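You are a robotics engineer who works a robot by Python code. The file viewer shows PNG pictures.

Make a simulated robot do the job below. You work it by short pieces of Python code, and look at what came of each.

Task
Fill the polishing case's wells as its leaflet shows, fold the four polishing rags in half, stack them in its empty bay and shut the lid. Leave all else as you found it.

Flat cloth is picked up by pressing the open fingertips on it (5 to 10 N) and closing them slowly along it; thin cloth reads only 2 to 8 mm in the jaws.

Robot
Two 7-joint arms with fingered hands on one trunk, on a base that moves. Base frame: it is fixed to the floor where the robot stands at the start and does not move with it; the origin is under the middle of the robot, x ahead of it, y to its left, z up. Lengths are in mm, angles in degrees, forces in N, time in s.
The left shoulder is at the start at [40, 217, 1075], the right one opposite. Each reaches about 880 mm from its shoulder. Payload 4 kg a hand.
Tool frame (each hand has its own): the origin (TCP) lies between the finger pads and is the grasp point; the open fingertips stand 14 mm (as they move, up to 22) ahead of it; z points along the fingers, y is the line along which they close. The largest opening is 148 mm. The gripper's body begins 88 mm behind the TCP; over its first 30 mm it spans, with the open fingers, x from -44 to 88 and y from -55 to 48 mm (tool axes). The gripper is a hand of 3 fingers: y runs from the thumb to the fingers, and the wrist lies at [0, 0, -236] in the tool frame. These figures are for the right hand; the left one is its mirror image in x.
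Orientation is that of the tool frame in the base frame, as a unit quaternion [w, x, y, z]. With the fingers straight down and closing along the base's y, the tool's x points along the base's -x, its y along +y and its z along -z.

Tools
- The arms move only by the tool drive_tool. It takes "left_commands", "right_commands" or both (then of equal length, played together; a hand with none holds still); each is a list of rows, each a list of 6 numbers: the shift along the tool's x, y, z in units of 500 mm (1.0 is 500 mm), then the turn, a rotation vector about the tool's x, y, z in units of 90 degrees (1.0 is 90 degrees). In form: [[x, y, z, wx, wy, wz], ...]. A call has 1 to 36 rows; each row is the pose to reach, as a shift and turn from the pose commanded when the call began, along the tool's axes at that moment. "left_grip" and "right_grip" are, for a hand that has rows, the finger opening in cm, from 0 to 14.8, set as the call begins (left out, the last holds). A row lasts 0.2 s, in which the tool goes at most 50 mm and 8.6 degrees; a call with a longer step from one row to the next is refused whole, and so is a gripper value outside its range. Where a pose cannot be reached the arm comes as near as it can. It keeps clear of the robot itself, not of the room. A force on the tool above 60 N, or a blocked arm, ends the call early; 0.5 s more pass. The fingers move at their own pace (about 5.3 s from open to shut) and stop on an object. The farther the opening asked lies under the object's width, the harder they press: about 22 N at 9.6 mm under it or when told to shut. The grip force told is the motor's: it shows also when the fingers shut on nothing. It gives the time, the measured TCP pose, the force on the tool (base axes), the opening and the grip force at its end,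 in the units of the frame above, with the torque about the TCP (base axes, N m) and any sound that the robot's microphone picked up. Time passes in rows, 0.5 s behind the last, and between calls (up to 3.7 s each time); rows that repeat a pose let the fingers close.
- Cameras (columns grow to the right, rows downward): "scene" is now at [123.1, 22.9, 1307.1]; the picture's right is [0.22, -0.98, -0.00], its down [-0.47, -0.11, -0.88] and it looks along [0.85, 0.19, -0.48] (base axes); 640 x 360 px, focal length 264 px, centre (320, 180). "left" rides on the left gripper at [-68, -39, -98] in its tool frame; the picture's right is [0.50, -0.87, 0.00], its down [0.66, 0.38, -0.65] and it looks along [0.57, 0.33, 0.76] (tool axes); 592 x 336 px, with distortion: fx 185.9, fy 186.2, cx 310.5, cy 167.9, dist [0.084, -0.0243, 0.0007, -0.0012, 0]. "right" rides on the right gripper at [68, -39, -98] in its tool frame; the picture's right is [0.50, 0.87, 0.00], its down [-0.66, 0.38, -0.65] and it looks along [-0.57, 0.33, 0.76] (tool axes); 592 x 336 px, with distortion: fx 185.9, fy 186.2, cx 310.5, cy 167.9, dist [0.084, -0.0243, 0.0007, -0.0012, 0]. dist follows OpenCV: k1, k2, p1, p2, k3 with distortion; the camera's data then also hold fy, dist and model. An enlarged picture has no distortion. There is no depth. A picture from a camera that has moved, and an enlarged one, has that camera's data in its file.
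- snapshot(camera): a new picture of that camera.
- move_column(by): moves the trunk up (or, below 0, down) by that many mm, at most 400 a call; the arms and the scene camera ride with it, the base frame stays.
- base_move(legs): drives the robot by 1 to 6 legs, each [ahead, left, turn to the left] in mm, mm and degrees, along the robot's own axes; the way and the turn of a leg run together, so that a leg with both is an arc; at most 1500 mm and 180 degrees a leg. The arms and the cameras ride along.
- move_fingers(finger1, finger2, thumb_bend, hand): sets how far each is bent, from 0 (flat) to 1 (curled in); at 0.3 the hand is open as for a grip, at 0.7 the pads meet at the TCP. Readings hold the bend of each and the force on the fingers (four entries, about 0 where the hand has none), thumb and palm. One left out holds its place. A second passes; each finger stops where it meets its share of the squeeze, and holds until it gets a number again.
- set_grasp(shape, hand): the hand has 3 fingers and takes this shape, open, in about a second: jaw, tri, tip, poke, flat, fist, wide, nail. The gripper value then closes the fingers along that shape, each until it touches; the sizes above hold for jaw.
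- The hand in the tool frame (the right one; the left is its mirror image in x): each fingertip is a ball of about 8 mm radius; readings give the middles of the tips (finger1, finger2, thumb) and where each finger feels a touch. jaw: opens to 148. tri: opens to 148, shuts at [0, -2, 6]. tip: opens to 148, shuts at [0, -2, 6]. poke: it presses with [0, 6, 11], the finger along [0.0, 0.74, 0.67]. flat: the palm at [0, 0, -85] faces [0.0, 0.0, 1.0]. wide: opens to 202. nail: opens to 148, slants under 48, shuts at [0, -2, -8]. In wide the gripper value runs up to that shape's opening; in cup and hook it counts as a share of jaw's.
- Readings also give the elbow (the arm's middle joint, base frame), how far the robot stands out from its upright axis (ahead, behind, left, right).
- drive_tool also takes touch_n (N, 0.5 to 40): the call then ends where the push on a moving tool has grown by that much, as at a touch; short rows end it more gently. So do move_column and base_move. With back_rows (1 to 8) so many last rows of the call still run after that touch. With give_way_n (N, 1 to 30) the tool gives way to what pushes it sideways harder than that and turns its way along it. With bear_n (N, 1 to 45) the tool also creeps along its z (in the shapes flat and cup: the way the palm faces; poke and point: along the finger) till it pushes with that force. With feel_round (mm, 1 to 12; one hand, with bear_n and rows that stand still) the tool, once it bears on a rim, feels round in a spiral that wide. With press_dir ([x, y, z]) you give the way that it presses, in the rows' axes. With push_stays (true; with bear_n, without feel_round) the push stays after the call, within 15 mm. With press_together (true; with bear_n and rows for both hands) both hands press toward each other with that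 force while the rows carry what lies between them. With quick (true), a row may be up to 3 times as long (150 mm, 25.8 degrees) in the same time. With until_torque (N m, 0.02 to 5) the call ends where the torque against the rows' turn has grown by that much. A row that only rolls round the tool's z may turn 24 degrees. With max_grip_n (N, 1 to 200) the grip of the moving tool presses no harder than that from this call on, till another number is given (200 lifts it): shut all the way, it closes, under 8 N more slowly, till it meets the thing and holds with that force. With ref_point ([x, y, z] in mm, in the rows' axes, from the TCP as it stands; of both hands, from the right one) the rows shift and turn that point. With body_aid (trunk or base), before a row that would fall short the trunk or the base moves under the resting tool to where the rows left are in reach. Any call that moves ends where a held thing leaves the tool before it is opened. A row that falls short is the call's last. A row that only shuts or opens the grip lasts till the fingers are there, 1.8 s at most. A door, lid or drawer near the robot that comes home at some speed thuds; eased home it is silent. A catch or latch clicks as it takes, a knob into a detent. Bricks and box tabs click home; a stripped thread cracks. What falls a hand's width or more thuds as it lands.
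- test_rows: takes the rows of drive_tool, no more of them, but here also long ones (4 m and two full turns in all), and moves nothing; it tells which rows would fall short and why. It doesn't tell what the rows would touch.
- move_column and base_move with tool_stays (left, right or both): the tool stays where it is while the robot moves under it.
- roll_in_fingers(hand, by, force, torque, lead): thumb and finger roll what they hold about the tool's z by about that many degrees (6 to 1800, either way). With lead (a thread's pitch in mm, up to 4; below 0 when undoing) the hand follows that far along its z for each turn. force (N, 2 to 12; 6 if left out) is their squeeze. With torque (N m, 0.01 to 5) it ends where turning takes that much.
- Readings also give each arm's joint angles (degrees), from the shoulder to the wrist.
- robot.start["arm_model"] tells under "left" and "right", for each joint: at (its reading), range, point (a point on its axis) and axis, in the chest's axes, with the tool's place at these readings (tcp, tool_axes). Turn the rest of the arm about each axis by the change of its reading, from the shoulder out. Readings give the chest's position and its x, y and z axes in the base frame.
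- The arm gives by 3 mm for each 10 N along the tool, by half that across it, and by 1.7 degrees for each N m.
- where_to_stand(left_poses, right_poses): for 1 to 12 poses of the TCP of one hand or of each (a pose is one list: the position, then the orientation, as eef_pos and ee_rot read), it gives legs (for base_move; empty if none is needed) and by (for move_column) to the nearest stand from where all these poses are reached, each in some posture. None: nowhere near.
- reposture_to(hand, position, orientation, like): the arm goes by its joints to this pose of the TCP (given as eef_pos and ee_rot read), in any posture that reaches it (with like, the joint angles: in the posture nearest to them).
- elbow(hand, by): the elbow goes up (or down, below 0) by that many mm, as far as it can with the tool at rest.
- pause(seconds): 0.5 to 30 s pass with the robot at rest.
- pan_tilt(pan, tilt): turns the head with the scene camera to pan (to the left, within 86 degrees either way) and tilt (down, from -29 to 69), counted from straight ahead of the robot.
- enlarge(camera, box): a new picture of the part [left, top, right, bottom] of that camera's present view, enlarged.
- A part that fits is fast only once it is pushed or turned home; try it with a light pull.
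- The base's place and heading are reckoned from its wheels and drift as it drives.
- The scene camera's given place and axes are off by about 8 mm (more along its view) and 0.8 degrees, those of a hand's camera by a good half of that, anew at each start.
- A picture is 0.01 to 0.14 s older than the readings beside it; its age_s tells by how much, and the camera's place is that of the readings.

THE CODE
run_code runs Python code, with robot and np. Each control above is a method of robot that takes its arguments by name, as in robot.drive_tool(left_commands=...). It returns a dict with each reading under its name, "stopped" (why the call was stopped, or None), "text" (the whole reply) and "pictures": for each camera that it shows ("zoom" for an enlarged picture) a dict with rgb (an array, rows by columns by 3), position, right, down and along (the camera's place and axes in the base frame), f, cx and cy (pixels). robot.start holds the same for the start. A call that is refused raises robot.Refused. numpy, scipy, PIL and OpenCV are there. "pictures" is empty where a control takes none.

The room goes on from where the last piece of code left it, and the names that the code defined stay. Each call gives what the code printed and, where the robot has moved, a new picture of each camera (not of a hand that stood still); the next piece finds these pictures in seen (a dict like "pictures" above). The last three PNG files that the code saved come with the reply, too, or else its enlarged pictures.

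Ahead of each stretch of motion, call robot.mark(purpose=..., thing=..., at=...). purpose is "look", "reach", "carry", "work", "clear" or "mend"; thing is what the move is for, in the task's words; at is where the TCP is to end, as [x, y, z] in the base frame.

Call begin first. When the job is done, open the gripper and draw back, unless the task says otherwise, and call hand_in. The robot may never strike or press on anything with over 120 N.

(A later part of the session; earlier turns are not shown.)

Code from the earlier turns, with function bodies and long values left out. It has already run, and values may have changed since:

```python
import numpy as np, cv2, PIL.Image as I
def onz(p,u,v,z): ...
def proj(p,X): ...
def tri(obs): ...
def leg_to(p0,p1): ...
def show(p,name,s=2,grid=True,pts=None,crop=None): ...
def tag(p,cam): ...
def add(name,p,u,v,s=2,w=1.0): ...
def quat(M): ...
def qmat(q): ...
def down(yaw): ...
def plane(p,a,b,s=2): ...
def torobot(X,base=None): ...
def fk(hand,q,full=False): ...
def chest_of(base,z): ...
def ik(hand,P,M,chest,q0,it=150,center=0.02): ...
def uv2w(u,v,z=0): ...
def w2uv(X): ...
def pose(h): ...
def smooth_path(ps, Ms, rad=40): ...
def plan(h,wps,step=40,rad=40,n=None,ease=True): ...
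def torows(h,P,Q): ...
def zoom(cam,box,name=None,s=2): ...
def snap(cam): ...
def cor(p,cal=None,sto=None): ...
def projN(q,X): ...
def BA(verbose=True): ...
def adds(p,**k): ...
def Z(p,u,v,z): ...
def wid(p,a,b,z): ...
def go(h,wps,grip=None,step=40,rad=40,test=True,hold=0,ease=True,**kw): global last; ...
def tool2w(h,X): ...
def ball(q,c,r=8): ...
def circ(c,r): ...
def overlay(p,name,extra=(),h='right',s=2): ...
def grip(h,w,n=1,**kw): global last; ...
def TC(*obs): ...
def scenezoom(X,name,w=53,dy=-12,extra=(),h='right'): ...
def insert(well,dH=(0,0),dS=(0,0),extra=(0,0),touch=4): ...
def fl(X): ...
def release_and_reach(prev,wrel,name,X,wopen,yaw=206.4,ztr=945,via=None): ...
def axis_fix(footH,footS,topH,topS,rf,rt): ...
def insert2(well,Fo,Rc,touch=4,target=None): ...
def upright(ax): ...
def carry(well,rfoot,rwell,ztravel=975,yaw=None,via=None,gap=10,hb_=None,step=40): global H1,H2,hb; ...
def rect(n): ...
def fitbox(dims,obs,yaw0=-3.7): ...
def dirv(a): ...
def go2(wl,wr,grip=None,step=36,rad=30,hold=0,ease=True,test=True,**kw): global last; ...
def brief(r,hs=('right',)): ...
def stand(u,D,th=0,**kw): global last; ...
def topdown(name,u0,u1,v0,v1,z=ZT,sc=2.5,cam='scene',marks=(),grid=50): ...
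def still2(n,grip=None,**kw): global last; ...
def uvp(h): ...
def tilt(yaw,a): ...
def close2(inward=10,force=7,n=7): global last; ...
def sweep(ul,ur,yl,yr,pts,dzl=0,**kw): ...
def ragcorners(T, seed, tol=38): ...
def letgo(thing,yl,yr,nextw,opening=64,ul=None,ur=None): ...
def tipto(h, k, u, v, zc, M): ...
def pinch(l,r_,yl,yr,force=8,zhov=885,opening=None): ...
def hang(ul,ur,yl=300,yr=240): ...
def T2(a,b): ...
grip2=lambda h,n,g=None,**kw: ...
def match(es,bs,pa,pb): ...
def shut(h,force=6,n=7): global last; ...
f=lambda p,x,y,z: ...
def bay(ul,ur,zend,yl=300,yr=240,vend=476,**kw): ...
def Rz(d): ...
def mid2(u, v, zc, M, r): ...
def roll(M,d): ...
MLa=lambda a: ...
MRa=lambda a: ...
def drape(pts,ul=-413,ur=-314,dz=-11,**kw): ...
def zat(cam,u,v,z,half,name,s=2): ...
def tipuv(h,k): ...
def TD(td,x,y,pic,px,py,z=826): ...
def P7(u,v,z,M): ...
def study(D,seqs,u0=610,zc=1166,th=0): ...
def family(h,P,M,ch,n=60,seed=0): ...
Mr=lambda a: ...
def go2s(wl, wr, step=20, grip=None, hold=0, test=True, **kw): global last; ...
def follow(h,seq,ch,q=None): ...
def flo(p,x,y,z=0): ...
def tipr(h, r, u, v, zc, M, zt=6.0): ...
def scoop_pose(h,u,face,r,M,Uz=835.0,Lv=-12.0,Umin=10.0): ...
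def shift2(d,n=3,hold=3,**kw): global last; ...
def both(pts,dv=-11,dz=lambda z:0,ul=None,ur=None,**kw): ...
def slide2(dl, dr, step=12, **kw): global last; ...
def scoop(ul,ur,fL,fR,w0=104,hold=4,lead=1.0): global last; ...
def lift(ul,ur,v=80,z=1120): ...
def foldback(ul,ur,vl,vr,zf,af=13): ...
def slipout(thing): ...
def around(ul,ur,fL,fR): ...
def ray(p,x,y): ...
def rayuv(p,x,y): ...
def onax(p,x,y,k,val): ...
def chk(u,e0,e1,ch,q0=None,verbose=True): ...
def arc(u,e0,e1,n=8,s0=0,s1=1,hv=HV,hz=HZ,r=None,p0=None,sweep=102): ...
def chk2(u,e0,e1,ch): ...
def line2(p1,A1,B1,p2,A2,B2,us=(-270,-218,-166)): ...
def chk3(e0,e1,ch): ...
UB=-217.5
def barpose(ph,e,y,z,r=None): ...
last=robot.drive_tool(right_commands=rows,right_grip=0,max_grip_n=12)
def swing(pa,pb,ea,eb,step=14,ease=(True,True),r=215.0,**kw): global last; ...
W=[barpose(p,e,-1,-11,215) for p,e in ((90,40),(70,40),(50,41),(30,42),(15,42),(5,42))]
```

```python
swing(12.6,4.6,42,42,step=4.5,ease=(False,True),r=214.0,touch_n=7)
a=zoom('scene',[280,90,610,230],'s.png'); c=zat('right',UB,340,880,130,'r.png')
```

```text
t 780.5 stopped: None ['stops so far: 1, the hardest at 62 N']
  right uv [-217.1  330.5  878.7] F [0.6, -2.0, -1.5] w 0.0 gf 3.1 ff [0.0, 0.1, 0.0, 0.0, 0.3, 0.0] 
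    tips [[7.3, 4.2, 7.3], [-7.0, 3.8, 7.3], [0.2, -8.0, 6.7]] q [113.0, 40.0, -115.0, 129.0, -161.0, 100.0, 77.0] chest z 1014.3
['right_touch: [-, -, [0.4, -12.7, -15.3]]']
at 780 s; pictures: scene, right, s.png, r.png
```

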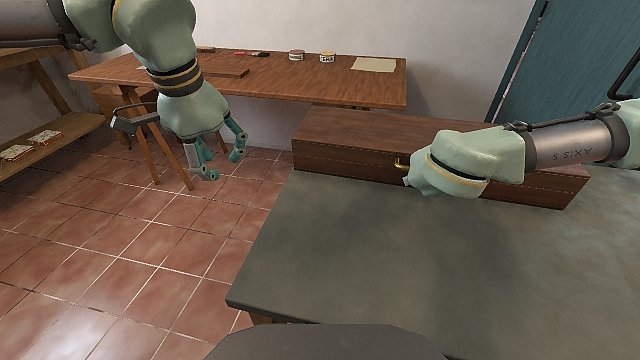

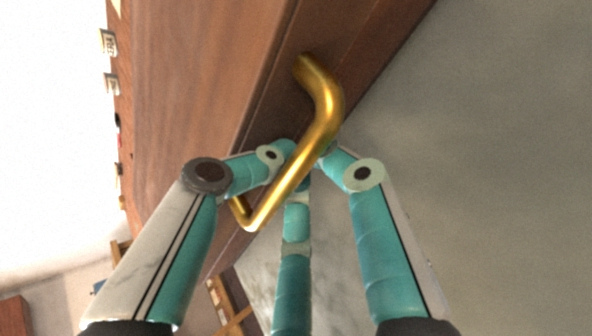

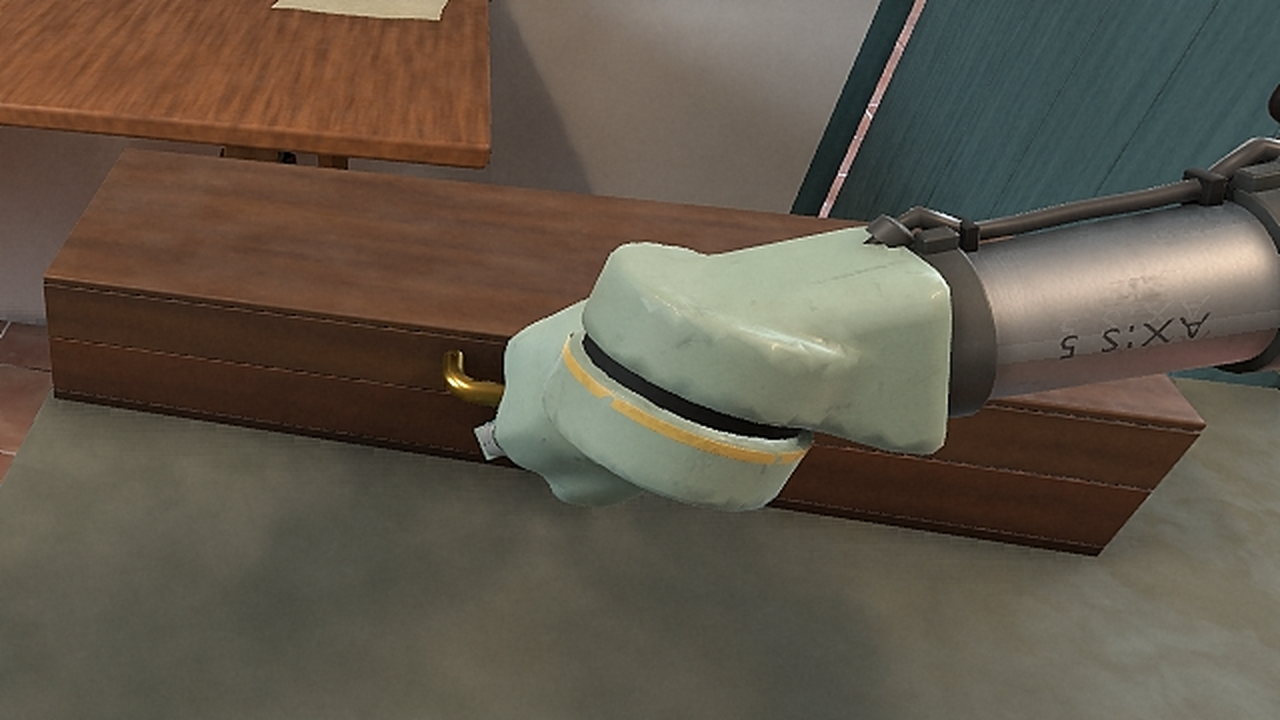

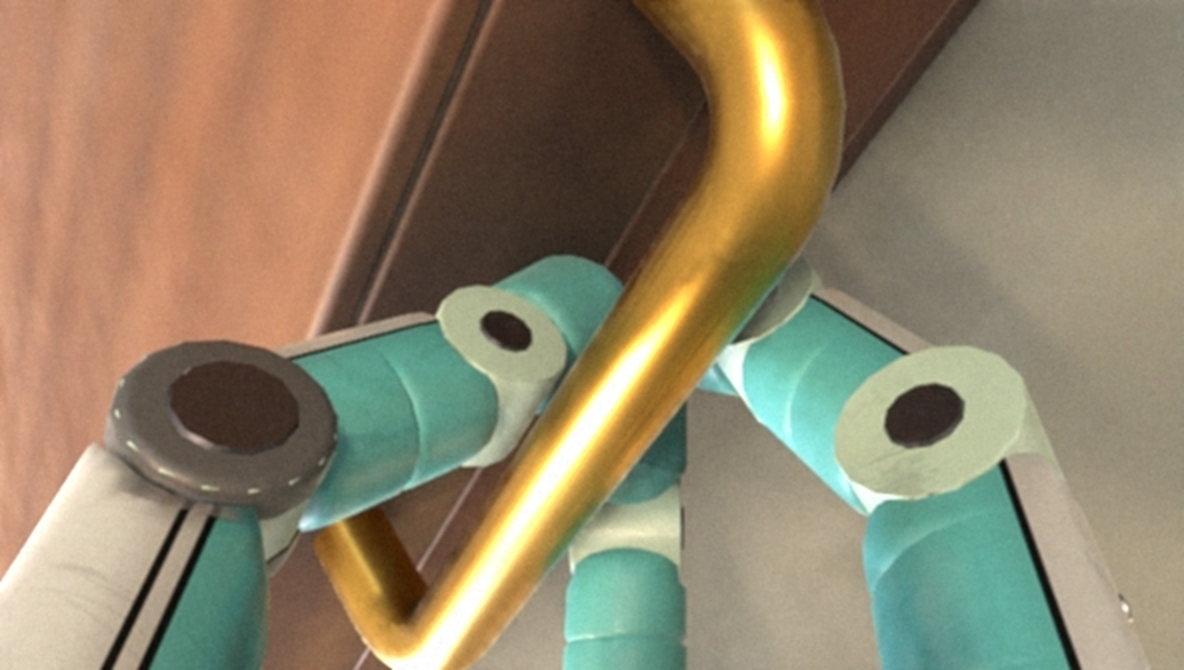

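```python
P0,M=pose('right'); ds=[2,4.5,7.5,10.5,13.5,17,22,30,42,58]
P=[P0-M[:,2]*d for d in ds]; Q=[M]*8+[tilt(270,46),tilt(270,43)]
p=w2uv(P[-1]); end=np.array([-170,225,1010.])
for k,a_ in ((.2,39),(.45,34),(.7,29),(.9,26),(1,25)):
    P.append(uv2w(*(p+(end-p)*k))); Q.append(tilt(270,a_))
rows=torows('right',P,Q); t=robot.test_rows(right_commands=rows)['text']; print(t)
if 'every row is in reach' in t:
    robot.mark(purpose='clear',thing='lid of the polishing case',at=fl(P[-1]))
    last=robot.drive_tool(right_commands=rows,right_grip=4.4); brief(last,('left','right'))
    a=zoom('scene',[280,90,610,230],'s.png'); c=zat('right',UB,350,870,200,'r.png'); b=zat('left',-480,380,870,120,'l.png')
```

```text
every row is in reach
right fingertips at the last pose, as now bent (base frame): [[1004.0, -213.0, 1001.0], [990.0, -213.0, 1001.0], [998.0, -202.0, 1006.0]]
t 784.0 stopped: None ['stops so far: 1, the hardest at 62 N']
  left uv [-590.8  170.1  967.3] F [-0.5, 0.0, -0.1] w 38.1 gf 0.2 ff [0.0, 0.0, 0.0, 0.0, 0.0, 0.1] 
    tips [[-23.3, 13.5, 5.7], [23.5, 13.4, 5.0], [0.4, -26.6, 6.4]] q [130.0, 39.0, -111.0, 108.0, -100.0, 98.0, 91.0] chest z 1015.1
  right uv [-169.7  224.8 1009.3] F [0.2, -1.2, -1.6] w 43.0 gf 0.1 ff [0.0, 0.1, 0.0, 0.1, 0.0, 0.0] 
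    tips [[26.3, 14.4, 5.7], [-26.2, 15.0, 6.1], [0.8, -29.8, 5.9]] q [134.0, 48.0, -101.0, 124.0, -116.0, 111.0, 50.0] chest z 1015.1
at 784 s; pictures: scene, right, s.png, r.png, l.png
```

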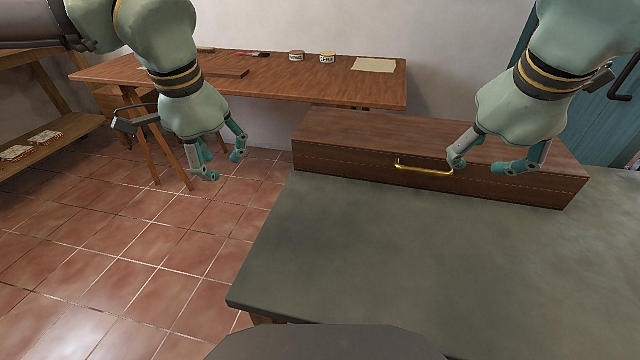

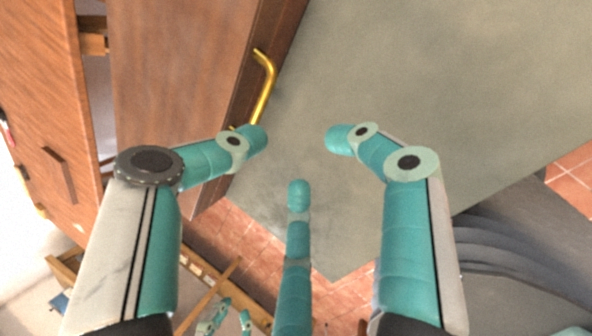

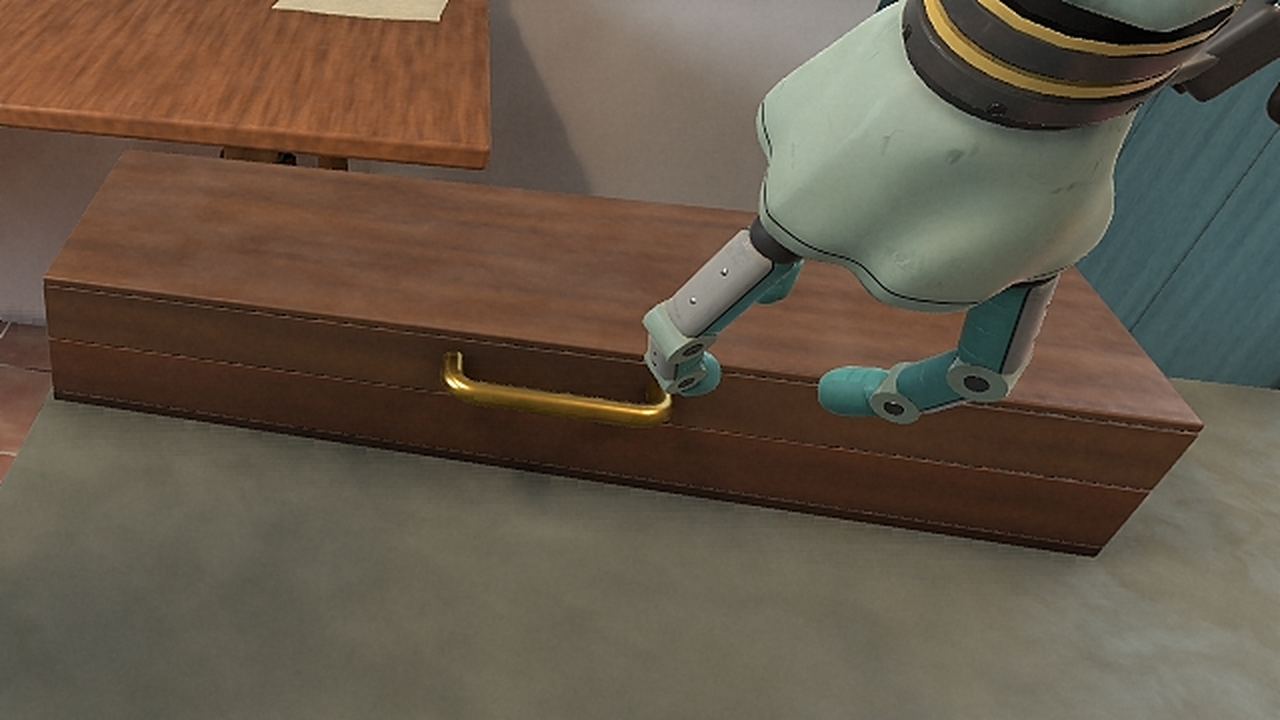

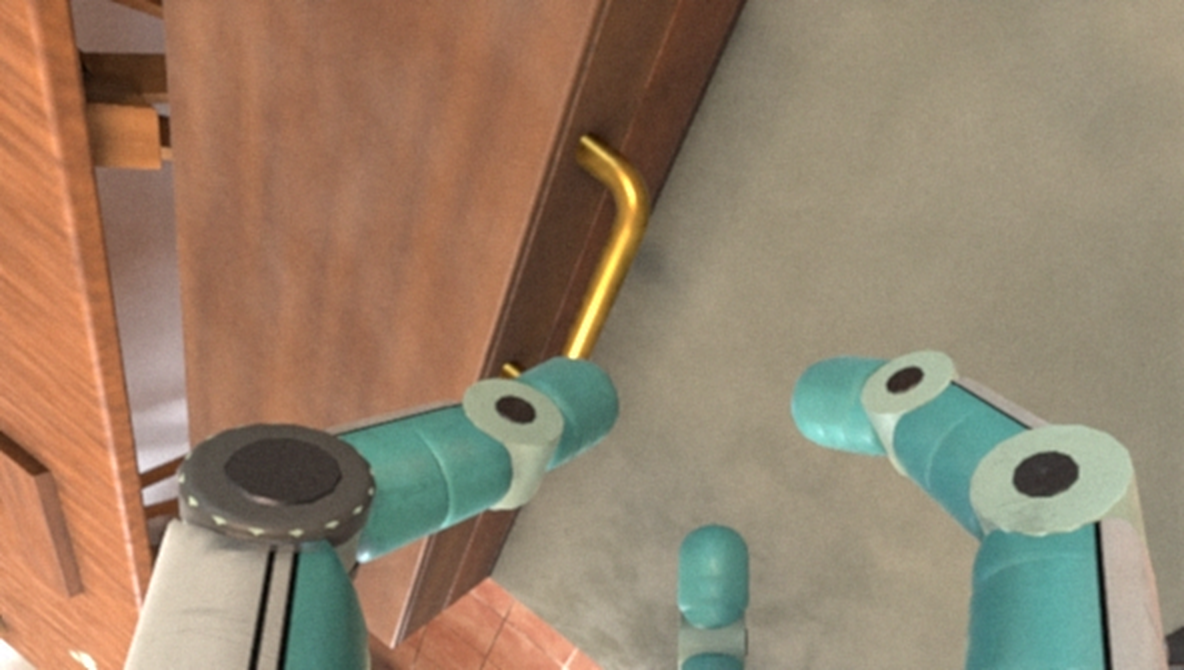

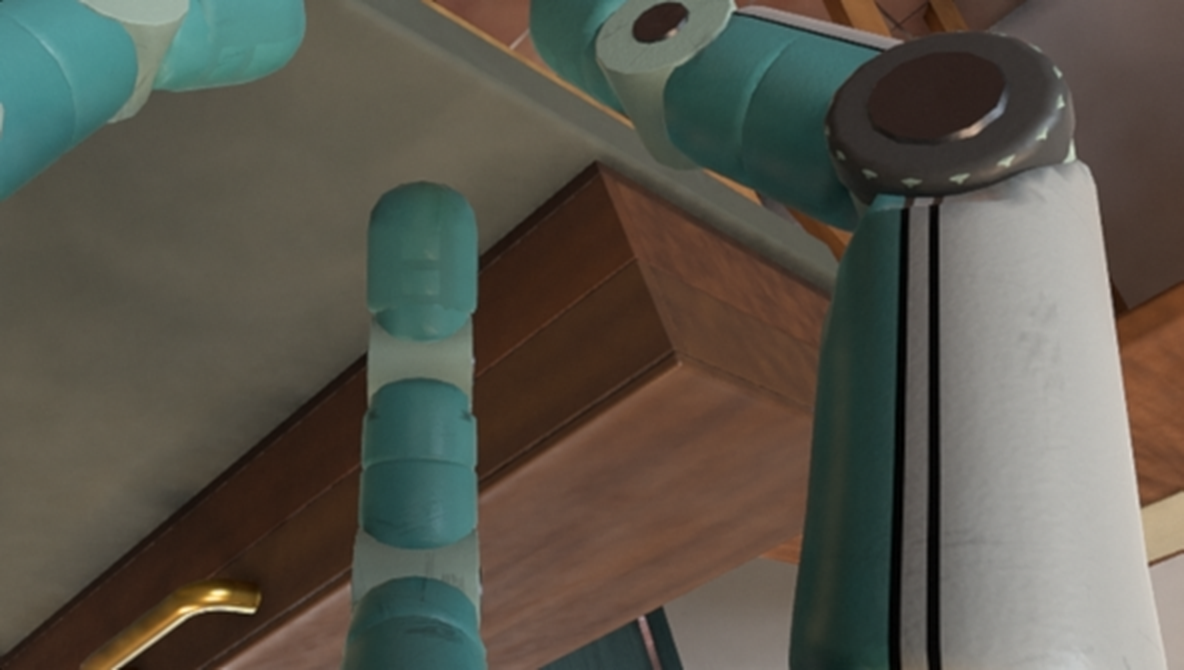

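Request:
hand_in()

```text
Handed in.
```

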